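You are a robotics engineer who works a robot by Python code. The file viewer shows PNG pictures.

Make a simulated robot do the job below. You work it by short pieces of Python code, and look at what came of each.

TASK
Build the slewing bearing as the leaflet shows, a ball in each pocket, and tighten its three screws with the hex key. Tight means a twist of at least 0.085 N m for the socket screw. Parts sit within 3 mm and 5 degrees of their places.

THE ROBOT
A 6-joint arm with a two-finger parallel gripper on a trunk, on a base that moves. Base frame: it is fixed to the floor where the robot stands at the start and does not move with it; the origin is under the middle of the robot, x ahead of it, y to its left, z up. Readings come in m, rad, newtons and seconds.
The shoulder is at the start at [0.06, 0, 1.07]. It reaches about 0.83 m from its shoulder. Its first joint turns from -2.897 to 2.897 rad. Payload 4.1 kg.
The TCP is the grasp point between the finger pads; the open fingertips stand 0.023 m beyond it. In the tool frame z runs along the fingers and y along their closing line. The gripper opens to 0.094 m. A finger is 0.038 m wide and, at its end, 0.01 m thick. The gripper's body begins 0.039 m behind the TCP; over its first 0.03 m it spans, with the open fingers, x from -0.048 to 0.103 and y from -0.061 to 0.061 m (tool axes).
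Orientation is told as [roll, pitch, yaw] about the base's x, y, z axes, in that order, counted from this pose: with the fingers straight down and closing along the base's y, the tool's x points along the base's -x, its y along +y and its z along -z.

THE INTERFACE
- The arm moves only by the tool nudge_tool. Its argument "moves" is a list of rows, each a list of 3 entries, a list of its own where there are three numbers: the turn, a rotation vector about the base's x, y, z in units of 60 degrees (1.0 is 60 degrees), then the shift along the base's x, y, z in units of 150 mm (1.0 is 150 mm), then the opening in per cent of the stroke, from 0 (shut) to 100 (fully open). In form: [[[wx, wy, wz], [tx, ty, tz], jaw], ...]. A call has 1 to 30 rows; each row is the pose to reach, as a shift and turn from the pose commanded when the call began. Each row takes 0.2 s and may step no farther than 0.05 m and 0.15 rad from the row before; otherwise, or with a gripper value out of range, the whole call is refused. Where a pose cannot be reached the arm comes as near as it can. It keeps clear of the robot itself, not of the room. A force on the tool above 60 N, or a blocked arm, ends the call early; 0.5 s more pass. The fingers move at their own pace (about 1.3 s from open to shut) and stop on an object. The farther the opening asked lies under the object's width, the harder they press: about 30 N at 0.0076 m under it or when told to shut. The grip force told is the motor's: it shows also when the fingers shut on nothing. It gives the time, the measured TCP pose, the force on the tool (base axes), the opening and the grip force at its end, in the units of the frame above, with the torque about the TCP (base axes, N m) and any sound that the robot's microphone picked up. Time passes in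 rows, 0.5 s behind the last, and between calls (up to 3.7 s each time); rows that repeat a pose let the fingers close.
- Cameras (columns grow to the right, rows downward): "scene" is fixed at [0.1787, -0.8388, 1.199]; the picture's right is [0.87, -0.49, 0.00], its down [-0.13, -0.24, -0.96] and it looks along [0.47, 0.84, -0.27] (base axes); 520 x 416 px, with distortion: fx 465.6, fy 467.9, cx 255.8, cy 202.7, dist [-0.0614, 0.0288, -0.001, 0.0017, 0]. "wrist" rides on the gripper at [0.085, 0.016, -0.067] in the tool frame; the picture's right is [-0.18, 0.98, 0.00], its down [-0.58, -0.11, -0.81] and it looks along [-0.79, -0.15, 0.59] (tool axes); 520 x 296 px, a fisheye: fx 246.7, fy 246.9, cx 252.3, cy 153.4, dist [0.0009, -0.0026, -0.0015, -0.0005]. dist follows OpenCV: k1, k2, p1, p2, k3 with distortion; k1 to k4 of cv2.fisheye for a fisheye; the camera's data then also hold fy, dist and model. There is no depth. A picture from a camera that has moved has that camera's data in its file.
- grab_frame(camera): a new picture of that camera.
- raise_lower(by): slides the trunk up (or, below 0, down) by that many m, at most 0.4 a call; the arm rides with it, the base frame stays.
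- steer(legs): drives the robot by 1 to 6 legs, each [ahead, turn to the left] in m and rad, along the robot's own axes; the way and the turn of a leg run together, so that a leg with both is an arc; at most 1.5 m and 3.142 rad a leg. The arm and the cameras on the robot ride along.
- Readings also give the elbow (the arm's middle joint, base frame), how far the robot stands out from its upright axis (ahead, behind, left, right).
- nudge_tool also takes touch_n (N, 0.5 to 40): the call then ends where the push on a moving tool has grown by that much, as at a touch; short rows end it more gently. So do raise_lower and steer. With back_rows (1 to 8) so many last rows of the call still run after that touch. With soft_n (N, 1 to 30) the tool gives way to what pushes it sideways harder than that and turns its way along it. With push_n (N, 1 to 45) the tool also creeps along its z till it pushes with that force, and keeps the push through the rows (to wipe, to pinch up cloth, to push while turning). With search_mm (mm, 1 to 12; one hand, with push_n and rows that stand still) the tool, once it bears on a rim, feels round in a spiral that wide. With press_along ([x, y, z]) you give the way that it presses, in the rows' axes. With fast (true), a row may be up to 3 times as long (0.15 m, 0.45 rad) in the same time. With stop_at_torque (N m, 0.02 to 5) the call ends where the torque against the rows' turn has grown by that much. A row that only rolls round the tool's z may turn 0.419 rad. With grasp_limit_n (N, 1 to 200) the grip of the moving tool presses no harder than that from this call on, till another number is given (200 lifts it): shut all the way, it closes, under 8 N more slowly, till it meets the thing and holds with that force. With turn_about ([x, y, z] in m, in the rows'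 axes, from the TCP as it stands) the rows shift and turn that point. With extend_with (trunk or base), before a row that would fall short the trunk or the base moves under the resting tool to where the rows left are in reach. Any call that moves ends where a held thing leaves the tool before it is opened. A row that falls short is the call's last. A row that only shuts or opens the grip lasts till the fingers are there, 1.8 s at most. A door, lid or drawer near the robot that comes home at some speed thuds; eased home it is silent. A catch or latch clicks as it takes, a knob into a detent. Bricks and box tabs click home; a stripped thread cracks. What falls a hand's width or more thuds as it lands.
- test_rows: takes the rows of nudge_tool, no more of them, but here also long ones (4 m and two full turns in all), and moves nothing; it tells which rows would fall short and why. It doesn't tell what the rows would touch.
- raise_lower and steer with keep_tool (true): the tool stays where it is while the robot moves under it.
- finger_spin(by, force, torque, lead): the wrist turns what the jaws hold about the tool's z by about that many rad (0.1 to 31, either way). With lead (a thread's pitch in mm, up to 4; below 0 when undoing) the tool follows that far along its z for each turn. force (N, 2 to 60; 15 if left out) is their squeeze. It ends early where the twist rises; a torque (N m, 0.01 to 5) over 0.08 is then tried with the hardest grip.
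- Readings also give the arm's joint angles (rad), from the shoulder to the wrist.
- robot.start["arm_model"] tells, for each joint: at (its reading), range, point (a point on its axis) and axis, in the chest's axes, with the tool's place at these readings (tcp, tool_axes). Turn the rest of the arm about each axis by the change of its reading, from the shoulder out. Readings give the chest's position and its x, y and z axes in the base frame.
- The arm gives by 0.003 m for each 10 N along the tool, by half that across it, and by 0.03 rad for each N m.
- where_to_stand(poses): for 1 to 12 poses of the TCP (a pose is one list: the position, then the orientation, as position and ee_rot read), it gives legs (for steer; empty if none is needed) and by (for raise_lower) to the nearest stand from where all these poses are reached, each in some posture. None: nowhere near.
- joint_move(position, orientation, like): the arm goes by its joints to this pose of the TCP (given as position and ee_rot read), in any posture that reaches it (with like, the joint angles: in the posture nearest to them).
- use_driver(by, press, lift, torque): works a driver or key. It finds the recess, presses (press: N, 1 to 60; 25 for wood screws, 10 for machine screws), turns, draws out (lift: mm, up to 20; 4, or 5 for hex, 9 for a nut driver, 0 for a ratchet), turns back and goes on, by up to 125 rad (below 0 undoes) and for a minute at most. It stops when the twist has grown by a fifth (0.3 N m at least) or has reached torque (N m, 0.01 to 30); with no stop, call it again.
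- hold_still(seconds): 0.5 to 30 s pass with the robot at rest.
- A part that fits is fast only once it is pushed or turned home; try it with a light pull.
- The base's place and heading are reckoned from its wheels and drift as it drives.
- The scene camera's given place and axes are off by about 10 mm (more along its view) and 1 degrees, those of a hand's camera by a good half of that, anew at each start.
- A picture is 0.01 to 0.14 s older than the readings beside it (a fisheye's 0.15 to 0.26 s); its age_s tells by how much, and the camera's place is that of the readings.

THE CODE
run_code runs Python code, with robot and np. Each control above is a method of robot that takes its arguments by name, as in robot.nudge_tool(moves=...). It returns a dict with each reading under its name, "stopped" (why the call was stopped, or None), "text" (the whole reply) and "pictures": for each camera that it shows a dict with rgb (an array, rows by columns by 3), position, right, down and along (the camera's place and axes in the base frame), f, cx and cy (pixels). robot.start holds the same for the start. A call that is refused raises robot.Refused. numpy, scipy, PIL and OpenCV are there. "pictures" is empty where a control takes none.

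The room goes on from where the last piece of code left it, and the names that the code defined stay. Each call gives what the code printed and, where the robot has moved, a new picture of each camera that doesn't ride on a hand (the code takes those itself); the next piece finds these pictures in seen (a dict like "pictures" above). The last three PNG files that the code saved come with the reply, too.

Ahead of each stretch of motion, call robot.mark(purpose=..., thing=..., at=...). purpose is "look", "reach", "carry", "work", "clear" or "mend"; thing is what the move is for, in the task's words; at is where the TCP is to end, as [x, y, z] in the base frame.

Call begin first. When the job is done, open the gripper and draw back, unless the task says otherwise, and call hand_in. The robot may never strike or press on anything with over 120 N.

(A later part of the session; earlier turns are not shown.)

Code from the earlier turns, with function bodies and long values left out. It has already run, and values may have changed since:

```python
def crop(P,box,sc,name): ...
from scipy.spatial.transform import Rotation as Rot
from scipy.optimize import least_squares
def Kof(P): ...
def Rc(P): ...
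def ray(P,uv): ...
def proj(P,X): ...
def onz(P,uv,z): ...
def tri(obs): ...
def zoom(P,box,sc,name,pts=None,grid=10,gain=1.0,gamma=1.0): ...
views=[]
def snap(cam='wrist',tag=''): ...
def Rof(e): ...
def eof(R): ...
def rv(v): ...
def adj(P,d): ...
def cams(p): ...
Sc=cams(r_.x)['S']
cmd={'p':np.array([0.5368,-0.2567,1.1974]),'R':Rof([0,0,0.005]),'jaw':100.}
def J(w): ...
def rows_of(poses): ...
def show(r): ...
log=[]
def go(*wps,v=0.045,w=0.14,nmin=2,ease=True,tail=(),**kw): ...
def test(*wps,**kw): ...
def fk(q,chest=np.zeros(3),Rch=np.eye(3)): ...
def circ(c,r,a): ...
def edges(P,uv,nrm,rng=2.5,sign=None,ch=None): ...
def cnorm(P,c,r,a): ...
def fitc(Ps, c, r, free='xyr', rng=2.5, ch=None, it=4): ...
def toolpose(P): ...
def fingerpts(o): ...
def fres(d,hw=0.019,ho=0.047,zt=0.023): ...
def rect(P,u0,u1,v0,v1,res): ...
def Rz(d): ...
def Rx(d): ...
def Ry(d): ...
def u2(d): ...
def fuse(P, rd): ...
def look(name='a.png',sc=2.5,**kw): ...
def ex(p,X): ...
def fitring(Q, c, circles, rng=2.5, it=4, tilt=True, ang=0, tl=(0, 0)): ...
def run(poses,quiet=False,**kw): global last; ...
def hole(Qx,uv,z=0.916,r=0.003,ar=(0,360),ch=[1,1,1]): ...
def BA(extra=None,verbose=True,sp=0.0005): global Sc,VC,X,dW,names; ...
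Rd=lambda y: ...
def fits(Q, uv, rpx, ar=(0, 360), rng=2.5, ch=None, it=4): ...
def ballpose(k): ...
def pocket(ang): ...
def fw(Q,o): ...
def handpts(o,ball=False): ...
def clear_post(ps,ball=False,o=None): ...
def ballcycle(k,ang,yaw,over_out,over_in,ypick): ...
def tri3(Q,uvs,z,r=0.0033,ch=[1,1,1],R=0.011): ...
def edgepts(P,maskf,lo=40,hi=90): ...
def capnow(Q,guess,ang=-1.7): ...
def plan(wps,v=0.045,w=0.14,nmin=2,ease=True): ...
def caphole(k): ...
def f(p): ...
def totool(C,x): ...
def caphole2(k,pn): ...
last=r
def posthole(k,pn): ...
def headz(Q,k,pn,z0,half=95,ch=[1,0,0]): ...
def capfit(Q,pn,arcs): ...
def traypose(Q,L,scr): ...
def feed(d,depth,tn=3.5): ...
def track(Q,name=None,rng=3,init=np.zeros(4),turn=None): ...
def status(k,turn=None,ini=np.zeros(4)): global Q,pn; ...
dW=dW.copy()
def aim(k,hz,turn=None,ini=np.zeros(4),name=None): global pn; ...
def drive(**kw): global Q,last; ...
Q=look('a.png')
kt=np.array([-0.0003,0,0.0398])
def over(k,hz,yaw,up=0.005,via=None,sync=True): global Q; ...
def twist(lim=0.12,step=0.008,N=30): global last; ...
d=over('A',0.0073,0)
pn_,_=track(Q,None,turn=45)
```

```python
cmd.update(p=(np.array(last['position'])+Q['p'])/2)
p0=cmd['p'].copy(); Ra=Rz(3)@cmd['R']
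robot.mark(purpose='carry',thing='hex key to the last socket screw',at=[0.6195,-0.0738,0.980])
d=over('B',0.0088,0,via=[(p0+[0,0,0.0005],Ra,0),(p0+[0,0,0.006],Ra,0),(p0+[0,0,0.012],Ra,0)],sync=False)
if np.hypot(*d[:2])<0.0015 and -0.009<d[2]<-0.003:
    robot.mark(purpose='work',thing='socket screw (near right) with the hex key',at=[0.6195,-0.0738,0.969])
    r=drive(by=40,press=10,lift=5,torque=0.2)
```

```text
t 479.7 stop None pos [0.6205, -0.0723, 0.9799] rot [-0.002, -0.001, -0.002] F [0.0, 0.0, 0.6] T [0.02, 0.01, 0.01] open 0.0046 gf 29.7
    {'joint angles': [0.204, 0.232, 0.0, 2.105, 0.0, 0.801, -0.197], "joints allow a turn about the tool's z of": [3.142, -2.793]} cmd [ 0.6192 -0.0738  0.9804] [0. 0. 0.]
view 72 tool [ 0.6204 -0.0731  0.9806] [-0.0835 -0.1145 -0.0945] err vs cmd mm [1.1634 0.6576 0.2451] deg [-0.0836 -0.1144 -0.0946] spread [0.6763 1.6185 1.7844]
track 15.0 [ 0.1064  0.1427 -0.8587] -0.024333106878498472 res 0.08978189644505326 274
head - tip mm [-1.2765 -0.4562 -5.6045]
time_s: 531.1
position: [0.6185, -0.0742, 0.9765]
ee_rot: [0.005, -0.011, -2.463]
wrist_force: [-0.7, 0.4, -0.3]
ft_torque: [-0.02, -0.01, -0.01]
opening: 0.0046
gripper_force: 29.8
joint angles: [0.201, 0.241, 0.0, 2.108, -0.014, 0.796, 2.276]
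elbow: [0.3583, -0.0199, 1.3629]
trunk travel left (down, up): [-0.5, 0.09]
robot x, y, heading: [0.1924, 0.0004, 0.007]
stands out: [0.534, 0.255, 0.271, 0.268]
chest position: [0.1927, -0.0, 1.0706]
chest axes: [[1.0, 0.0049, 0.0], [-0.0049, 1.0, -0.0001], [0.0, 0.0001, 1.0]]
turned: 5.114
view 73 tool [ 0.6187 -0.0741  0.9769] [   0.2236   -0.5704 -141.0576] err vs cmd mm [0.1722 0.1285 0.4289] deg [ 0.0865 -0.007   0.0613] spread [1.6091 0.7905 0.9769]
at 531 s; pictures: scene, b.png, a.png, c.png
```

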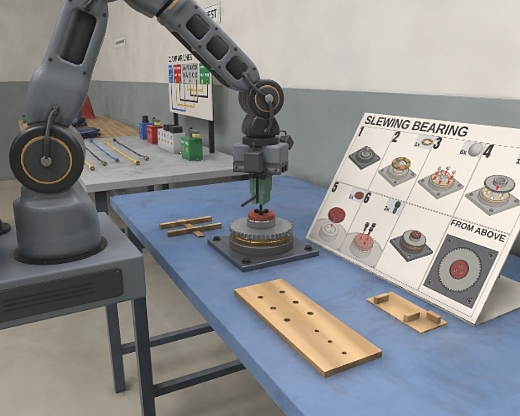

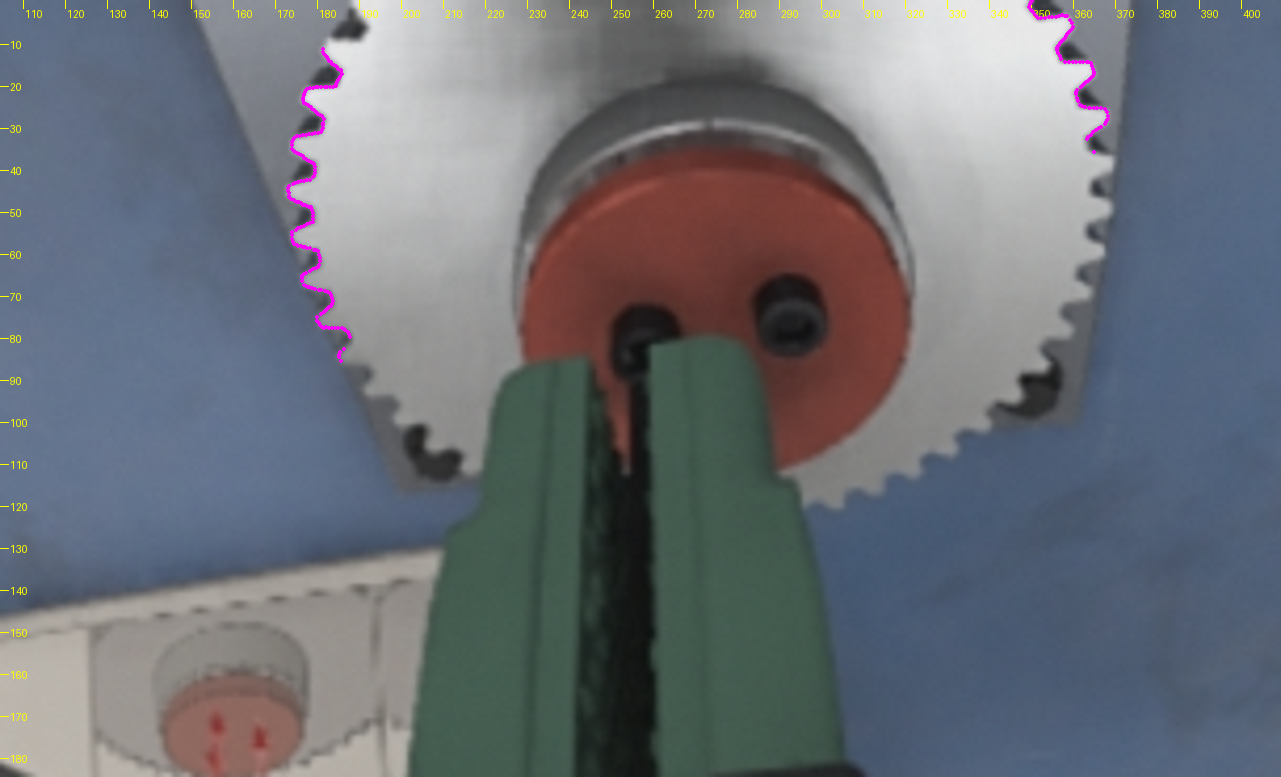

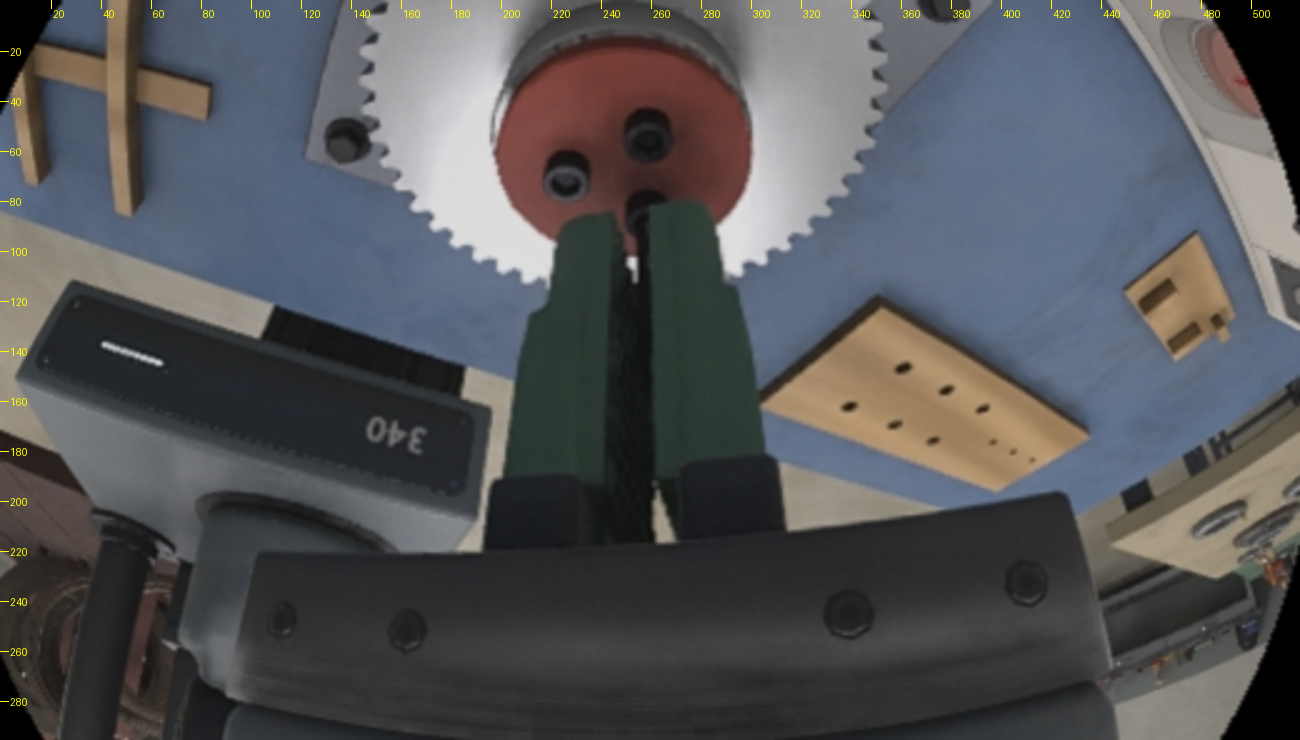

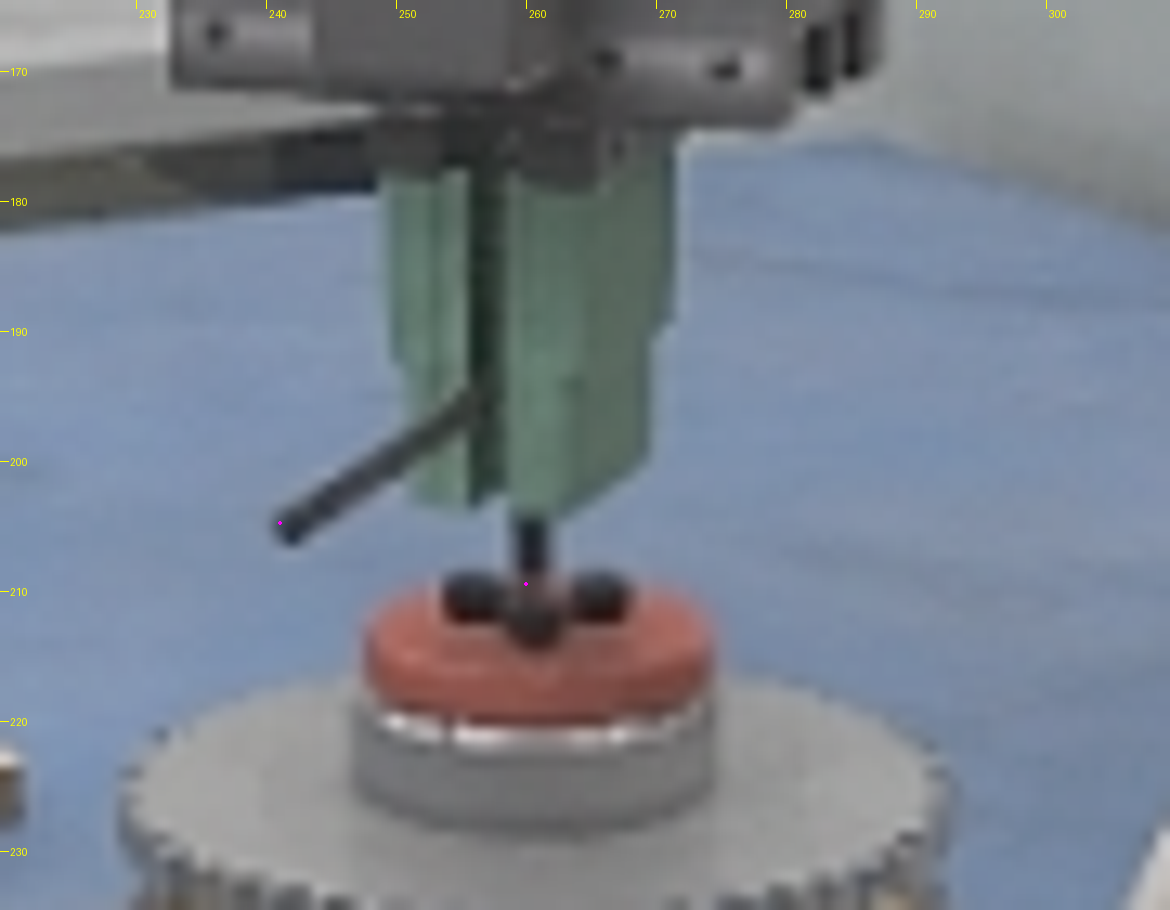

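```python
pn_,_=track(Q,None,turn=-127.5); headz(Q,'C',pn_,0.006); headz(Q,'A',pn_,0.006)
d=over('B',0.0075,0)
if np.hypot(*d[:2])<0.0015 and -0.009<d[2]<-0.003:
    r=drive(by=40,press=10,lift=5,torque=0.2)
```

```text
track -127.5 [ 0.0787 -0.0276  0.2953] -0.010497019027755305 res 0.10837868381420586 206
head C top above cap mm 3.8552927970724253 (np.float64(0.26742474549322204), 37)
head A top above cap mm 5.855456739692129 (np.float64(0.47918460142180763), 48)
t 535.3 stop None pos [0.6194, -0.0742, 0.9783] rot [-0.004, 0.0, -0.003] F [0.1, -0.4, 0.0] T [0.01, 0.02, 0.03] open 0.0046 gf 29.9
    {'joint angles': [0.202, 0.237, 0.0, 2.107, -0.003, 0.796, -0.194], "joints allow a turn about the tool's z of": [3.142, -2.793]} cmd [ 0.6192 -0.0738  0.9791] [0. 0. 0.]
view 74 tool [ 0.6197 -0.0736  0.9786] [-0.1626 -0.043  -0.0929] err vs cmd mm [ 0.4355  0.1249 -0.5459] deg [-0.1627 -0.0429 -0.093 ] spread [1.6285 1.0806 1.0881]
track 15.0 [-0.2417 -0.2856 -1.0946] 0.38244133500308486 res 0.0805960838112546 276
head - tip mm [-0.8469 -0.297  -5.0491]
time_s: 584.0
position: [0.6184, -0.0741, 0.9765]
ee_rot: [0.002, -0.014, -2.553]
wrist_force: [-1.1, 0.0, -0.4]
ft_torque: [-0.03, -0.04, 0.03]
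opening: 0.0046
gripper_force: 30.3
joint angles: [0.201, 0.248, 0.0, 2.105, -0.014, 0.799, 2.372]
elbow: [0.3648, -0.0226, 1.362]
trunk travel left (down, up): [-0.5, 0.09]
robot x, y, heading: [0.1924, 0.0004, 0.007]
stands out: [0.538, 0.255, 0.271, 0.268]
chest position: [0.1927, -0.0, 1.0706]
chest axes: [[1.0, 0.005, 0.0], [-0.005, 1.0, 0.0], [0.0, 0.0, 1.0]]
turned: 1.745
view 75 tool [ 0.6189 -0.0743  0.9757] [   0.0708   -0.8403 -146.421 ] err vs cmd mm [ 0.466  -0.1718 -0.8216] deg [ 0.0153  0.0561 -0.1455] spread [1.1439 0.2641 1.6081]
at 584 s; pictures: scene, b.png, a.png, c.png
```

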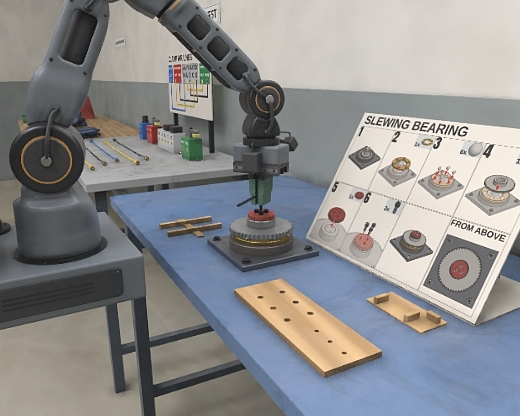

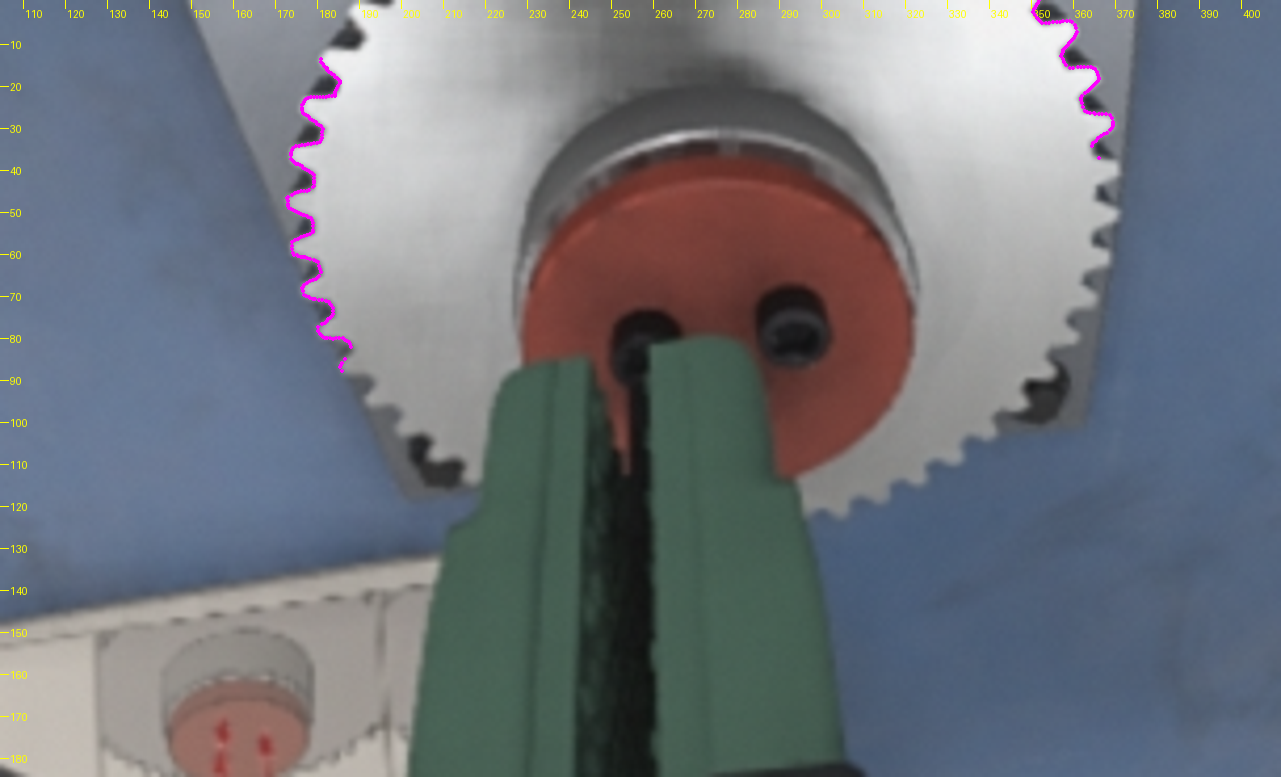

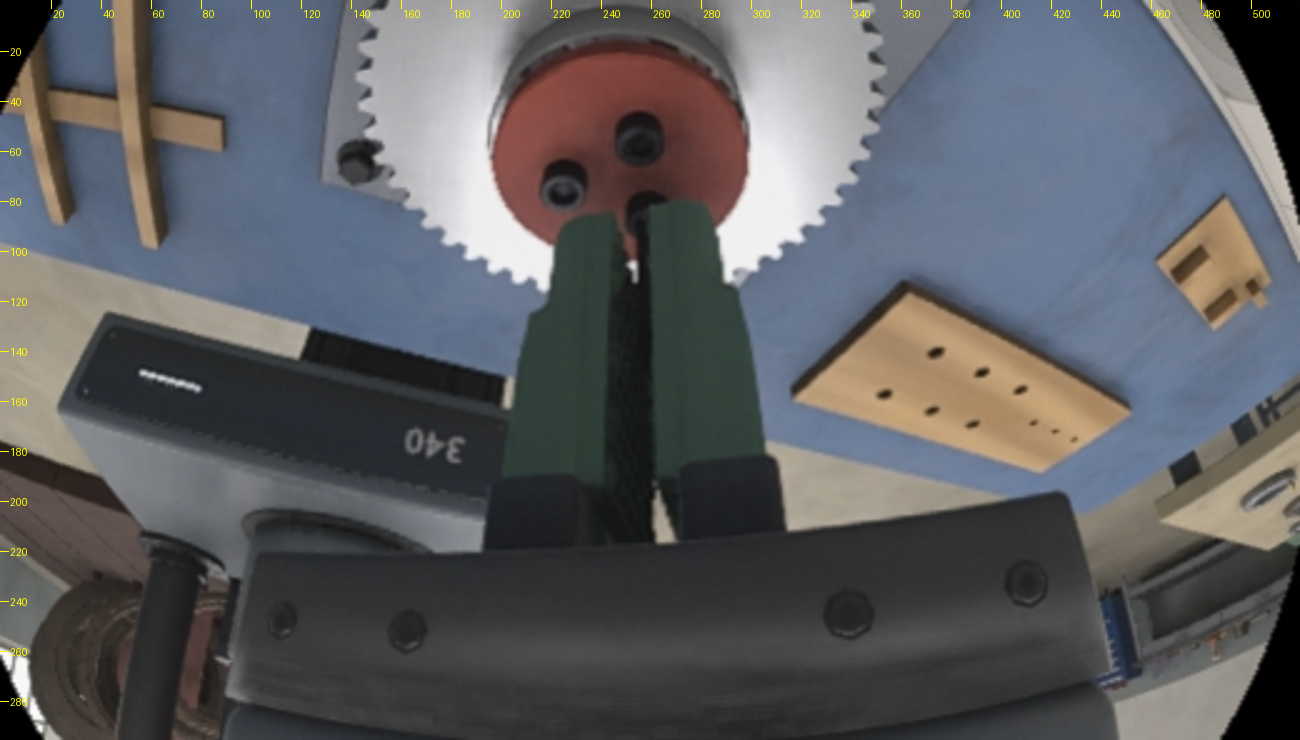

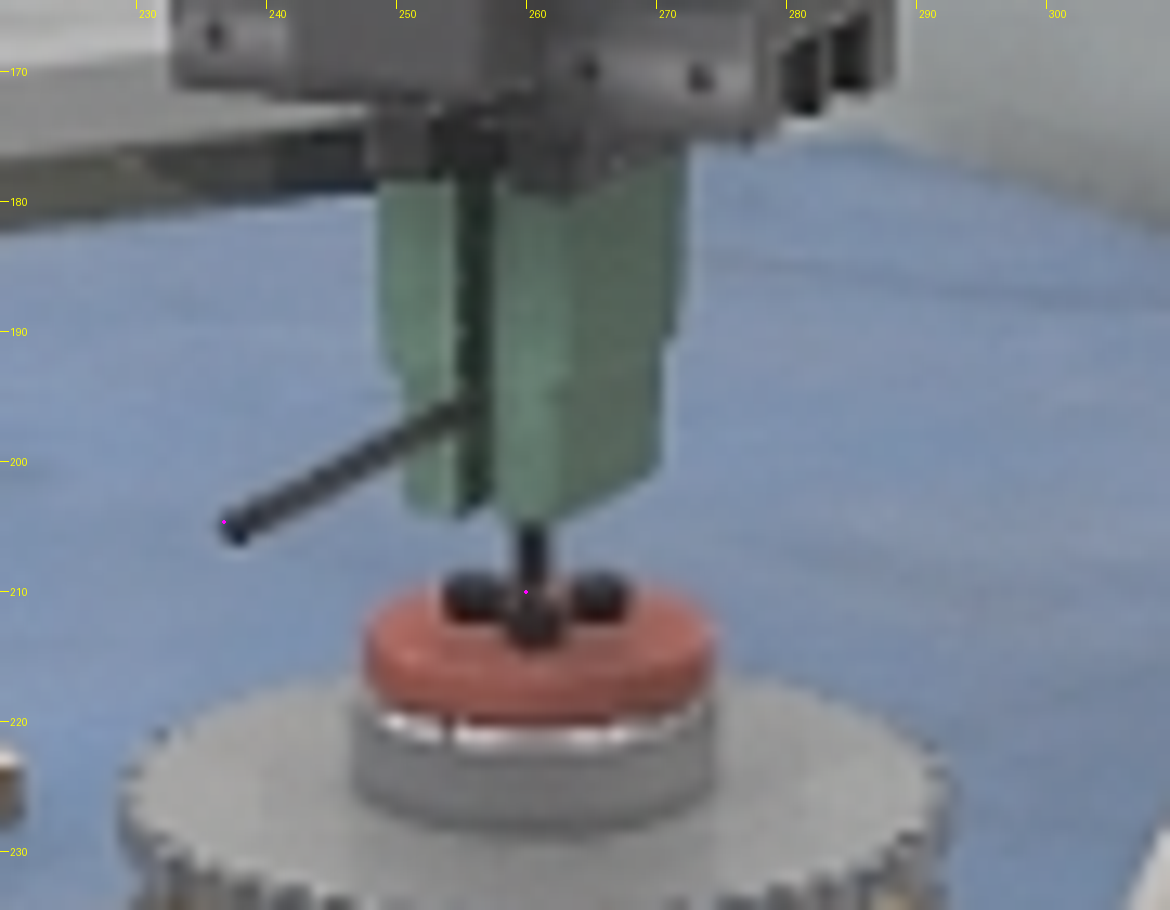

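```python
for vi,k,turn in [(61,'A',-127.5),(67,'C',-30),(71,'A',45),(75,'B',-135),(73,'B',-127.5),(74,'B',15),(72,'B',15),(70,'A',15),(68,'A',135),(66,'C',135),(64,'C',135),(62,'C',15)]:
    Qv=adj(views[vi],dW); pv,_=track(Qv,None,turn=turn)
    h=posthole(k,pv); 
    ax=np.array([0,0,1.]); tip=Qv['p']+Qv['R']@kt; h[2]=tip[2]
    print('   ',vi,k,'hole in tool frame mm',1000*Qv['R'].T@(h-Qv['p']),'tip above cap',1000*(tip[2]-pv[2]-0.008))
Qv=adj(views[71],dW); pv,_=track(Qv,None,turn=45)
for k,z in (('B',0.0088),('C',0.006)):
    h=posthole(k,pv); d_=h-Qv['position']; az=np.degrees(np.arctan2(d_[1],d_[0]))
    f_=fitc([(Qv,(az-95,az+95))],[h[0],h[1],pv[2]+0.008+z],0.0047,'xy',rng=3,ch=[1,0,0],it=6); print(k,1000*(f_[0][:3]-h))
zoom(Q,(215,40,305,120),12,'b.png',gamma=0.6,pts=proj(Q,np.array([Q['p']+Q['R']@kt])))
```

```text
track -127.5 [ 0.4325  0.0843 -0.6848] -0.03245946496772124 res 0.10742739861460875 317
    61 A hole in tool frame mm [ 0.357   0.0537 39.7991] tip above cap 6.262460048794612
track -30 [ 0.5152  0.0183 -0.6932] 0.017961499326968163 res 0.10307885946232978 316
    67 C hole in tool frame mm [ 0.3458 -0.2242 39.7906] tip above cap 2.433693865654736
track 45 [-0.1223 -0.4489 -0.8154] -0.07470823315014387 res 0.09251127365065492 218
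    71 A hole in tool frame mm [ 0.6983 -0.1913 39.7871] tip above cap 2.2261861996256753
track -135 [-0.1471 -0.5233 -0.2049] -0.012531748646675901 res 0.11910726694847326 213
    75 B hole in tool frame mm [ 0.8825  0.1607 39.7829] tip above cap 8.792054251147492
track -127.5 [ 0.0787 -0.0276  0.2953] -0.010497019027755305 res 0.10837868381420586 206
    73 B hole in tool frame mm [ 1.1862  0.1155 39.7857] tip above cap 9.538827112682952
track 15 [-0.2417 -0.2856 -1.0946] 0.38244133500308486 res 0.0805960838112546 276
    74 B hole in tool frame mm [ 0.5464 -0.2984 39.8002] tip above cap 12.549085071143946
track 15 [ 0.1064  0.1427 -0.8587] -0.024333106878498472 res 0.08978189644505326 274
    72 B hole in tool frame mm [ 0.9757 -0.4583 39.7981] tip above cap 14.404513256746306
track 15 [-0.4198 -0.5689 -1.3868] 0.6885510169709278 res 0.10318276731915568 195
    70 A hole in tool frame mm [-0.072   0.8603 39.7986] tip above cap 12.680263569351375
track 135 [ 0.5547 -0.2321 -0.5826] 0.26406871977142604 res 0.10962322724666647 279
    68 A hole in tool frame mm [ 0.0669 -0.5934 39.802 ] tip above cap 13.895282366403812
track 135 [ 0.4541 -0.4038 -1.1821] 0.4955090285294269 res 0.09301226698249018 199
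    66 C hole in tool frame mm [ 0.0501 -0.5408 39.7999] tip above cap 13.02706211216443
track 135 [ 0.5696  0.4335 -0.9824] 0.7508091518988304 res 0.08976725738954942 200
    64 C hole in tool frame mm [-0.1155 -0.7448 39.7975] tip above cap 13.057974745633201
track 15 [ 0.3269 -0.4144 -1.2842] 0.040160058966477175 res 0.08974256864948577 276
    62 C hole in tool frame mm [-0.589   0.0157 39.8004] tip above cap 18.855063729794626
track 45 [-0.1223 -0.4489 -0.8154] -0.07470823315014387 res 0.09251127365065492 218
B [-0.0525  0.0877 16.8   ]
C [-0.1545  0.1009 14.    ]
at 584 s; pictures: b.png
```

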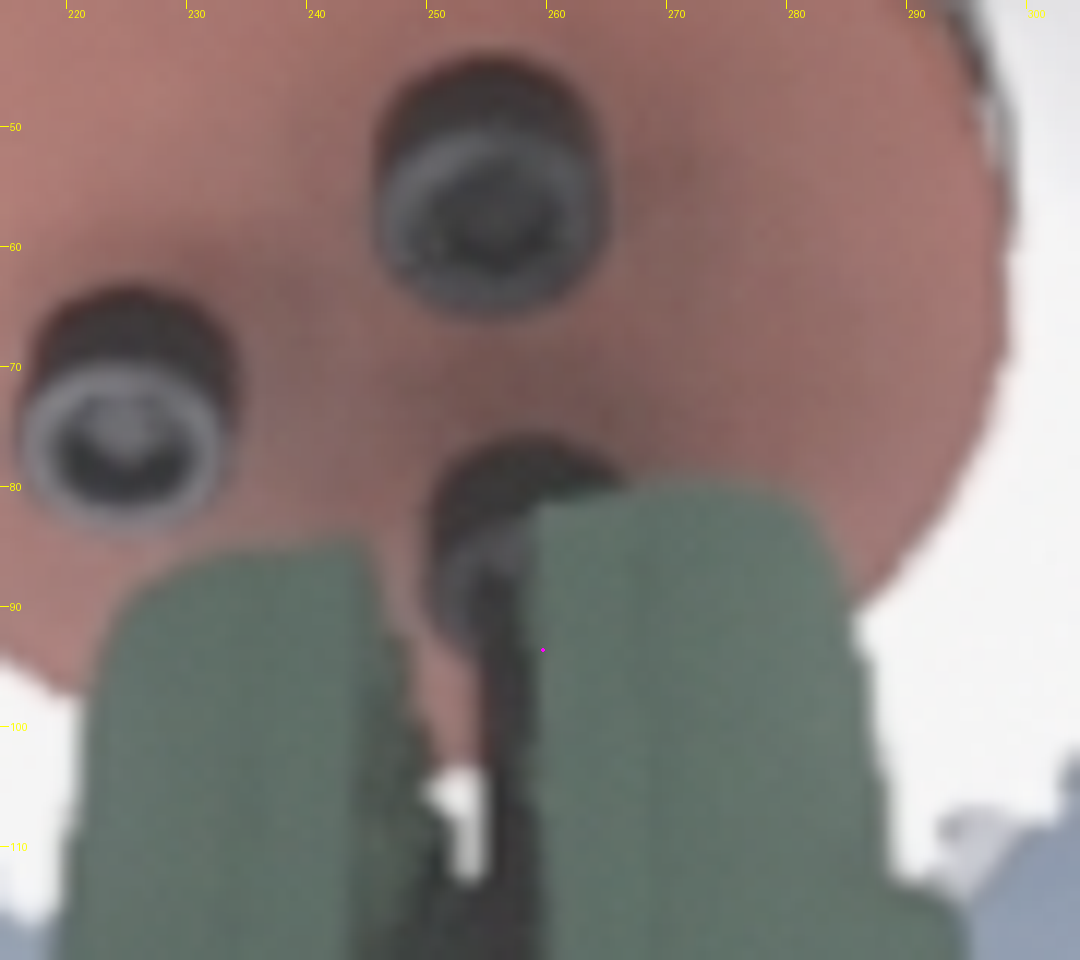

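```python
kt=np.array([0.0004,-0.0001,0.0398])
def headlow(Qv,k,pv,z0=0.001,rg=(-50,50)):
    h=posthole(k,pv); d_=Qv['position']-h; az=np.degrees(np.arctan2(d_[1],d_[0]))
    f_=fitc([(Qv,(az+rg[0],az+rg[1]))],[h[0],h[1],pv[2]+0.008+z0],0.0047,'z',rng=2.5,ch=[1,0,0],it=6)
    print('head',k,'lower edge above cap mm',1000*(f_[0][2]-pv[2]-0.008),f_[1:])
for vi,turn,ks in [(71,45,'BC'),(72,15,'BC'),(73,-127.5,'ABC'),(74,15,'BC'),(75,-135,'ABC')]:
    Qv=adj(views[vi],dW); pv,_=track(Qv,None,turn=turn); print('view',vi)
    for k in ks: headlow(Qv,k,pv,0.002 if k=='B' else 0.0,rg=(-40,40))
```

```text
track 45 [-0.1223 -0.4489 -0.8154] -0.07470823315014387 res 0.09251127365065492 218
view 71
head B lower edge above cap mm 2.6185070632033307 (np.float64(0.12476890997029476), 20)
head C lower edge above cap mm -0.028675533695003697 (np.float64(0.07486575125495726), 20)
track 15 [ 0.1064  0.1427 -0.8587] -0.024333106878498472 res 0.08978189644505326 274
view 72
head B lower edge above cap mm 2.670572227538533 (np.float64(0.08260493505071408), 20)
head C lower edge above cap mm -0.2633843121506649 (np.float64(0.11817505287810462), 20)
track -127.5 [ 0.0787 -0.0276  0.2953] -0.010497019027755305 res 0.10837868381420586 206
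view 73
head A lower edge above cap mm 0.18541339261447104 (np.float64(0.1914161681435903), 20)
head B lower edge above cap mm 1.5885334719802982 (np.float64(0.10377131848954223), 20)
head C lower edge above cap mm 0.35317680813674174 (np.float64(0.15081532047528795), 20)
track 15 [-0.2417 -0.2856 -1.0946] 0.38244133500308486 res 0.0805960838112546 276
view 74
head B lower edge above cap mm 1.4968207031091987 (np.float64(0.04414172933329138), 20)
head C lower edge above cap mm -0.2877584411650133 (np.float64(0.036825161396304054), 20)
track -135 [-0.1471 -0.5233 -0.2049] -0.012531748646675901 res 0.11910726694847326 213
view 75
head A lower edge above cap mm 0.06235877391092687 (np.float64(0.16055580333328698), 20)
head B lower edge above cap mm 0.9002841681160569 (np.float64(0.15030874245128967), 20)
head C lower edge above cap mm 0.17216537477360988 (np.float64(0.22489957368842955), 20)
at 584 s; pictures: none, as the robot has not moved
```

```python
d=over('B',0.0068,120,up=0.0045)
if np.hypot(*d[:2])<0.0015 and -0.009<d[2]<-0.003:
    r=drive(by=40,press=10,lift=5,torque=0.2)
```

```text
t 591.5 stop None pos [0.6204, -0.0718, 0.9775] rot [0.003, 0.004, 2.089] F [0.0, 0.2, -0.7] T [-0.01, -0.03, 0.01] open 0.0046 gf 29.9
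    {'joint angles': [0.199, 0.239, 0.0, 2.108, -0.003, 0.794, -2.281], "joints allow a turn about the tool's z of": [5.236, -0.698]} cmd [ 0.6192 -0.0735  0.9779] [0.     0.     2.0944]
view 76 tool [ 0.6199 -0.0722  0.9777] [  0.1021   0.185  119.7241] err vs cmd mm [ 0.7044  1.2981 -0.1877] deg [-0.2113 -0.0036 -0.2761] spread [1.3959 0.6316 0.8822]
track 135.0 [ 0.3281  1.2048 -0.1507] 1.0104734050103583 res 0.10511367737345026 281
head - tip mm [-0.517   0.0549 -3.9644]
time_s: 619.7
position: [0.6193, -0.0736, 0.9685]
ee_rot: [-0.005, -0.015, 0.568]
wrist_force: [-0.4, 0.8, 0.7]
ft_torque: [-0.01, -0.03, -0.05]
opening: 0.0046
gripper_force: 29.9
joint angles: [0.208, 0.251, 0.0, 2.126, 0.012, 0.75, -0.778]
elbow: [0.3629, -0.0212, 1.3604]
trunk travel left (down, up): [-0.5, 0.09]
robot x, y, heading: [0.1924, 0.0004, 0.007]
stands out: [0.475, 0.255, 0.271, 0.268]
chest position: [0.1927, -0.0, 1.0704]
chest axes: [[1.0, 0.005, 0.0001], [-0.005, 1.0, -0.0001], [-0.0001, 0.0001, 1.0]]
turned: 5.096
stopped: the twist has grown
view 77 tool [ 0.6195 -0.0737  0.9684] [-0.2397 -0.8808 32.5248] err vs cmd mm [ 0.2309 -0.1426 -0.0962] deg [ 0.0509  0.0072 -0.0185] spread [0.5023 0.2483 1.043 ]
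at 620 s; pictures: scene, b.png, a.png, c.png
```

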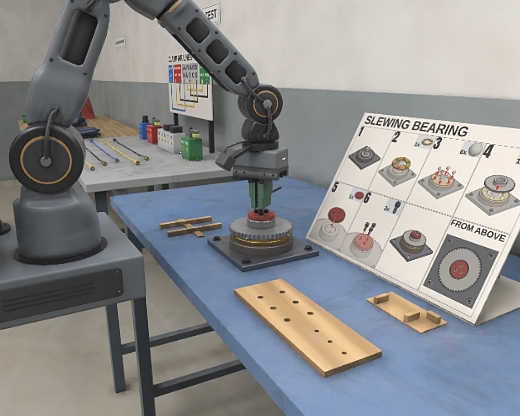

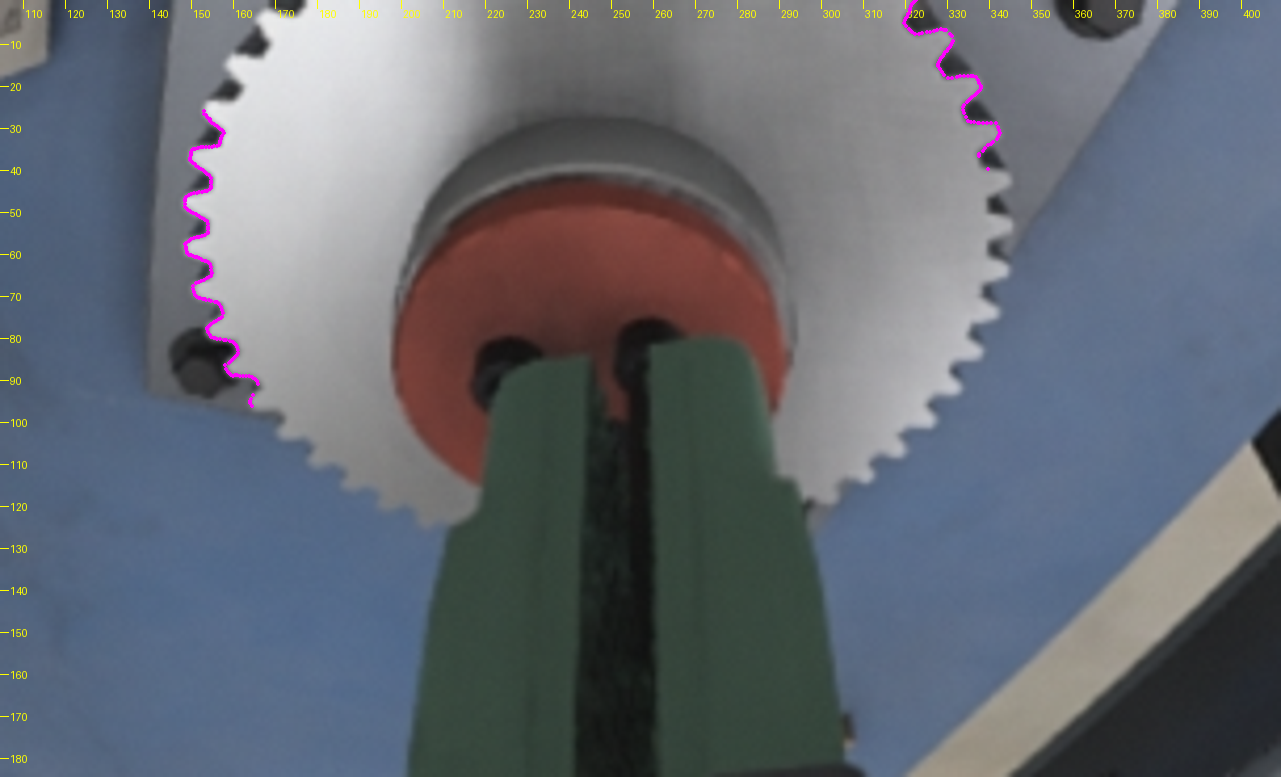

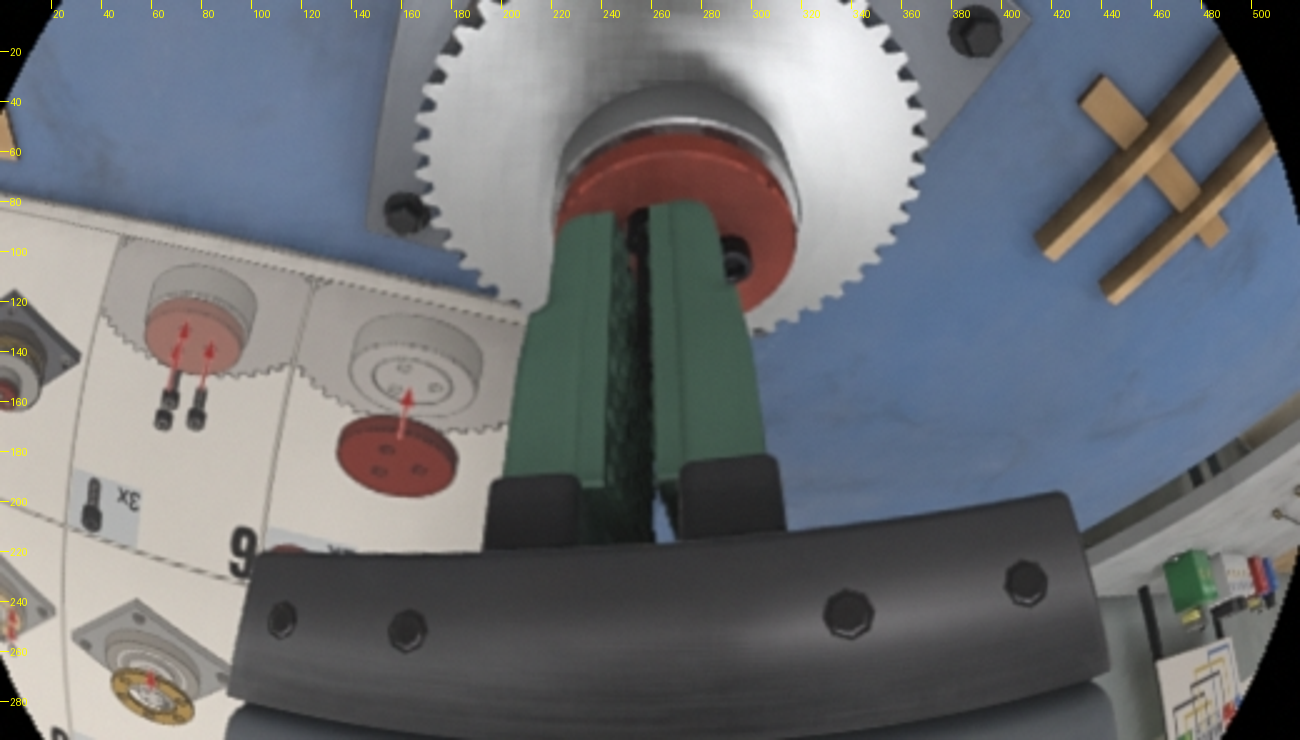

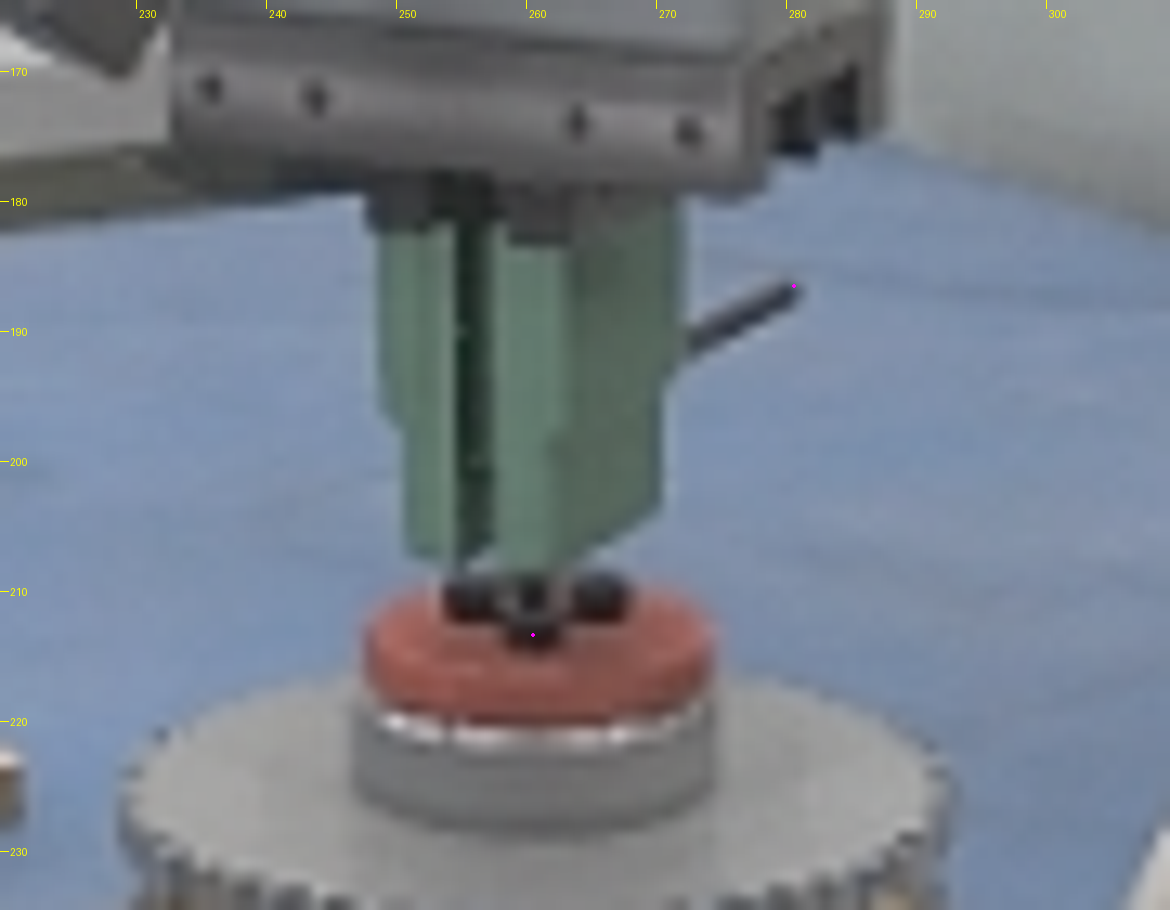

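```python
cmd.update(p=(Q['p']+np.array(last['position']))/2)
robot.mark(purpose='work',thing='socket screw (near right): check its twist',at=[float(x) for x in cmd['p']])
r=twist(lim=0.18,step=0.008,N=30)
```

```text
time_s: 624.7
position: [0.6193, -0.0737, 0.9686]
ee_rot: [-0.004, -0.02, 0.397]
wrist_force: [-0.4, -0.3, -0.8]
ft_torque: [-0.01, -0.07, 0.17]
opening: 0.0046
gripper_force: 30.1
joint angles: [0.208, 0.25, 0.0, 2.128, 0.012, 0.747, -0.609]
elbow: [0.3622, -0.0235, 1.3617]
joints allow a turn about the tool's z of: [3.491, -2.269]
trunk travel left (down, up): [-0.5, 0.09]
robot x, y, heading: [0.1924, 0.0004, 0.007]
stands out: [0.476, 0.255, 0.271, 0.268]
chest position: [0.1927, -0.0001, 1.0706]
chest axes: [[1.0, 0.005, 0.0], [-0.005, 1.0, 0.0], [0.0, 0.0, 1.0]]
stopped in row 23: the torque grew by the amount asked; the commanded pose is now the measured one
turned 0.17099999999999993
at 625 s; pictures: scene
```

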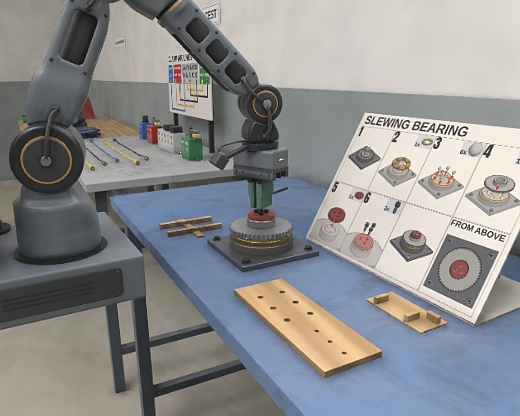

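```python
for l in log:
    if 150<l[1]['time_s']<170: print(l[1]['time_s'],l[1]['position'],l[1]['ee_rot'],l[1]['opening'],l[1]['gripper_force'],l[1]['wrist_force'],l[0]['jaw'])
zt=0.8487
eL=u2(88.2); eS=u2(-1.8)
Rflat=np.c_[-eL,[0,0,-1.],eS]
cT=np.array([-0.0025,0,0.0398]); cF=np.array([-0.093,0,0.0104])
hdir=Rflat@(cF-cT); hdir/=np.linalg.norm(hdir)
th=np.radians(64)
Rl=Rot.from_rotvec(hdir*th).as_matrix()@Rflat
if Rl[2,2]>0: Rl=Rot.from_rotvec(-hdir*th).as_matrix()@Rflat
bend=np.array([0.655,-0.300,zt])
Ht=bend+0.033*eS+0.0029*eL+[0,0,0.0004]
pl=Ht-Rl@cT
print('hinge',hdir,'pose',pl,np.degrees(eof(Rl)),Rl)
for nm,pts in dict(finger=[[x,y,z] for x in(-.019,.019) for y in(-.0125,.0125) for z in (.023,)],body=[[x,y,z] for x in(-.048,.103) for y in(-.061,.061) for z in(-.039,-.069)],key=[cT,cF]).items():
    W_=pl+np.array(pts)@Rl.T; print(nm,'lowest',W_[np.argmin(W_[:,2])],'min/max',W_.min(0),W_.max(0))
cmd.update(p=(np.array(last['position'])+Q['p'])/2)
p0=cmd['p'].copy(); Ra=Rz(5)@cmd['R']
from scipy.spatial.transform import Slerp
sl=Slerp([0,1],Rot.from_matrix([Ra,Rl])); Ri=lambda t: sl(t).as_matrix()
wps=[(p0+[0,0,0.0005],Ra,0),(p0+[0,0,0.008],Ra,0),(p0+[0,-0.005,0.022],Ri(0.05),0),(np.array([0.635,-0.16,0.995]),Ri(0.45),0),(np.array([0.66,-0.26,0.945]),Ri(0.9),0),(pl+[0,0,0.014],Rl,0)]
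print(test(*wps,(pl,Rl,0)))
S2=snap('scene'); zoom(S2,(230,200,460,380),5,'c.png',pts=proj(Sc,np.array([bend+t*eL for t in np.linspace(0,.094,20)]+[bend+t*eS for t in np.linspace(0,.034,8)])-[0,0,0.0015]))
```

```text
150.5 [0.5361, -0.4441, 0.8847] [-0.004, -0.002, 0.346] 0.009 20.5 [0.2, -0.2, -0.3] 5.319148936170213
154.2 [0.6176, -0.0487, 0.9669] [-0.003, 0.001, 2.058] 0.009 19.8 [0.0, -0.1, 0.1] 5.319148936170213
154.9 [0.6159, -0.0445, 0.9641] [-0.003, 0.001, 2.058] 0.009 19.3 [-0.4, 0.1, 0.5] 5.319148936170213
157.1 [0.6154, -0.0464, 0.9554] [-0.002, 0.002, 2.056] 0.009 19.0 [0.6, -0.6, -0.4] 5.319148936170213
157.6 [0.6154, -0.0463, 0.9554] [-0.004, 0.002, 2.056] 0.0149 0.0 [-0.3, -0.3, -0.5] 15.425531914893616
160.8 [0.6692, -0.4009, 0.9149] [-0.006, -0.003, 1.548] 0.0302 0.1 [-0.9, -0.1, -0.8] 31.914893617021274
162.4 [0.6718, -0.3957, 0.8843] [-0.005, -0.003, 1.532] 0.0048 30.4 [0.4, 0.5, -0.5] 0
165.6 [0.4444, -0.5251, 0.8807] [-0.004, -0.003, -0.028] 0.0048 29.5 [-1.0, 0.1, -0.6] 0.0
167.2 [0.4429, -0.5258, 0.8727] [-0.003, -0.004, -0.026] 0.0048 29.5 [0.2, 0.4, 0.4] 0
168.3 [0.4434, -0.5278, 0.8722] [-0.003, -0.004, -0.026] 0.0262 0.1 [-0.1, -1.1, 1.0] 27.659574468085108
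hinge [-0.2789  0.9603  0.    ] pose [ 0.669  -0.2933  0.8838] [-27.1498  16.1229  98.092 ] [[ 0.1352 -0.8631  0.4866]
 [-0.9511 -0.2507 -0.1804]
 [ 0.2777 -0.4384 -0.8548]]
finger lowest [ 0.6669 -0.2825  0.8534] min/max [ 0.6669 -0.3187  0.8534] [ 0.6936 -0.2763  0.8749]
body lowest [ 0.5909 -0.2559  0.8771] min/max [ 0.5763 -0.3996  0.8771] [ 0.7167 -0.2199  0.9981]
key lowest [ 0.6881 -0.2981  0.8491] min/max [ 0.6615 -0.2981  0.8491] [ 0.6881 -0.2068  0.8491]
would fall short: row 12, 13, 14, 15 (row 12: joint 6 at its end (1 is at the shoulder); short by 0.021 m and 0.052 rad; another posture of the arm reaches the last pose; with extend_with the robot looks for a place from which the rows are in reach)
None
at 625 s; pictures: scene, c.png
```

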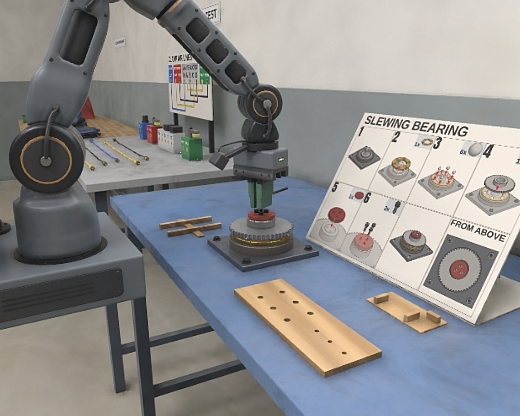

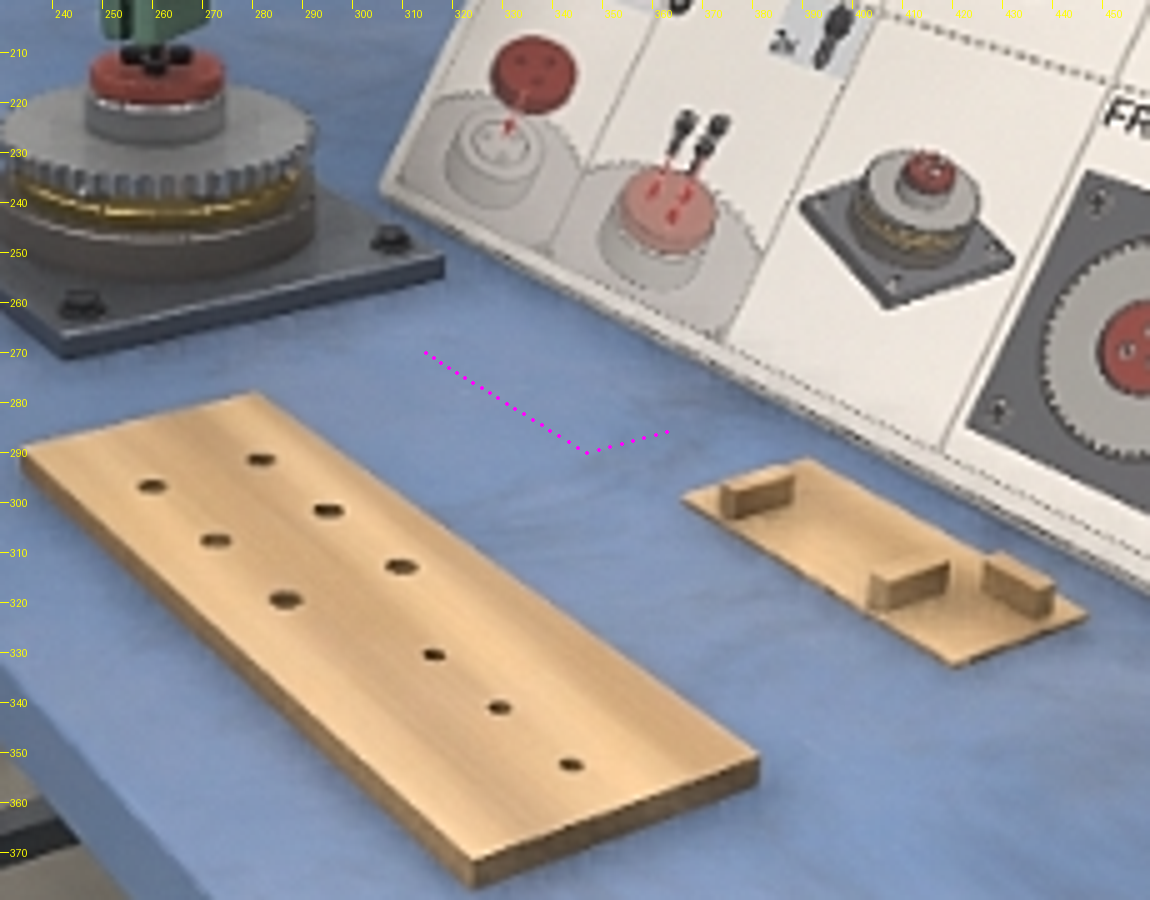

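```python
chp=np.array(last['chest position']); chA=np.array(last['chest axes']).T
def ik(p,R,q0):
    idx=[0,1,3,4,5,6]; q=np.array(q0,float)
    def f(x):
        qq=q.copy(); qq[idx]=x; pp,RR=fk(qq,chp,chA)[:2]
        return np.r_[pp-p,0.2*Rot.from_matrix(RR@R.T).as_rotvec()]
    s=least_squares(f,q[idx]); q[idx]=s.x; return q
def laypose(bend,psi,thd=64):
    eL=u2(88.2+psi); eS=u2(-1.8+psi)
    Rf=np.c_[-eL,[0,0,-1.],eS]; h=Rf@(cF-cT); h/=np.linalg.norm(h); th=np.radians(thd)
    R=Rot.from_rotvec(h*th).as_matrix()@Rf
    if R[2,2]>0: R=Rot.from_rotvec(-h*th).as_matrix()@Rf
    Ht=bend+0.033*eS+0.0029*eL+[0,0,0.0004]
    return Ht-R@cT,R,h,eL,eS
for psi,b in [(0,[.655,-.30]),(-30,[.635,-.295]),(-45,[.625,-.29]),(-60,[.62,-.285]),(-90,[.61,-.27])]:
    p_,R_,h_,eL_,eS_=laypose(np.r_[b,zt],psi)
    sl=Slerp([0,1],Rot.from_matrix([Ra,R_])); q=np.array(last['joint angles'])
    for t in np.linspace(0,1,8): q=ik(p0+(p_-p0)*t,sl(t).as_matrix(),q)
    W_=p_+np.array([[x,y,z] for x in(-.048,.103) for y in(-.061,.061) for z in(-.039,-.069)])@R_.T
    print(psi,p_,np.round(q,2),'body low',W_[np.argmin(W_[:,2])],'max x',W_[np.argmax(W_[:,0])],'max y',W_[np.argmax(W_[:,1])],'free end',np.r_[b,zt]+.094*eL_)
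```

```text
0 [ 0.669  -0.2933  0.8838] [ 0.68  0.63  0.    1.96  1.37  0.16 -3.78] body low [ 0.5909 -0.2559  0.8771] max x [ 0.7167 -0.369   0.9725] max y [ 0.6816 -0.2199  0.9562] free end [ 0.658  -0.206   0.8487]
-30 [ 0.6505 -0.2963  0.8838] [ 0.59  0.6   0.    2.01 -1.56  0.15 -0.33] body low [ 0.6015 -0.2248  0.8771] max x [ 0.708  -0.251   0.9306] max y [ 0.5916 -0.2128  0.9027] free end [ 0.6845 -0.2151  0.8487]
-45 [ 0.6396 -0.2952  0.8838] [ 0.55  0.6   0.    2.01 -1.36  0.3  -0.26] body low [ 0.6109 -0.2135  0.8771] max x [ 0.7069 -0.2664  0.9306] max y [ 0.6044 -0.1994  0.9027] free end [ 0.6935 -0.2257  0.8487]
-60 [ 0.6328 -0.2938  0.8838] [ 0.51  0.62  0.    1.97 -1.18  0.45 -0.18] body low [ 0.6261 -0.2075  0.8771] max x [ 0.7053 -0.2834  0.9306] max y [ 0.6235 -0.1921  0.9027] free end [ 0.7028 -0.2406  0.8487]
-90 [ 0.6167 -0.284   0.8838] [ 0.47  0.67  0.    1.87 -0.87  0.74  0.02] body low [ 0.6541 -0.2059  0.8771] max x [ 0.6901 -0.2966  0.9562] max y [ 0.6595 -0.1913  0.9027] free end [ 0.704  -0.273   0.8487]
at 625 s; pictures: none, as the robot has not moved
```

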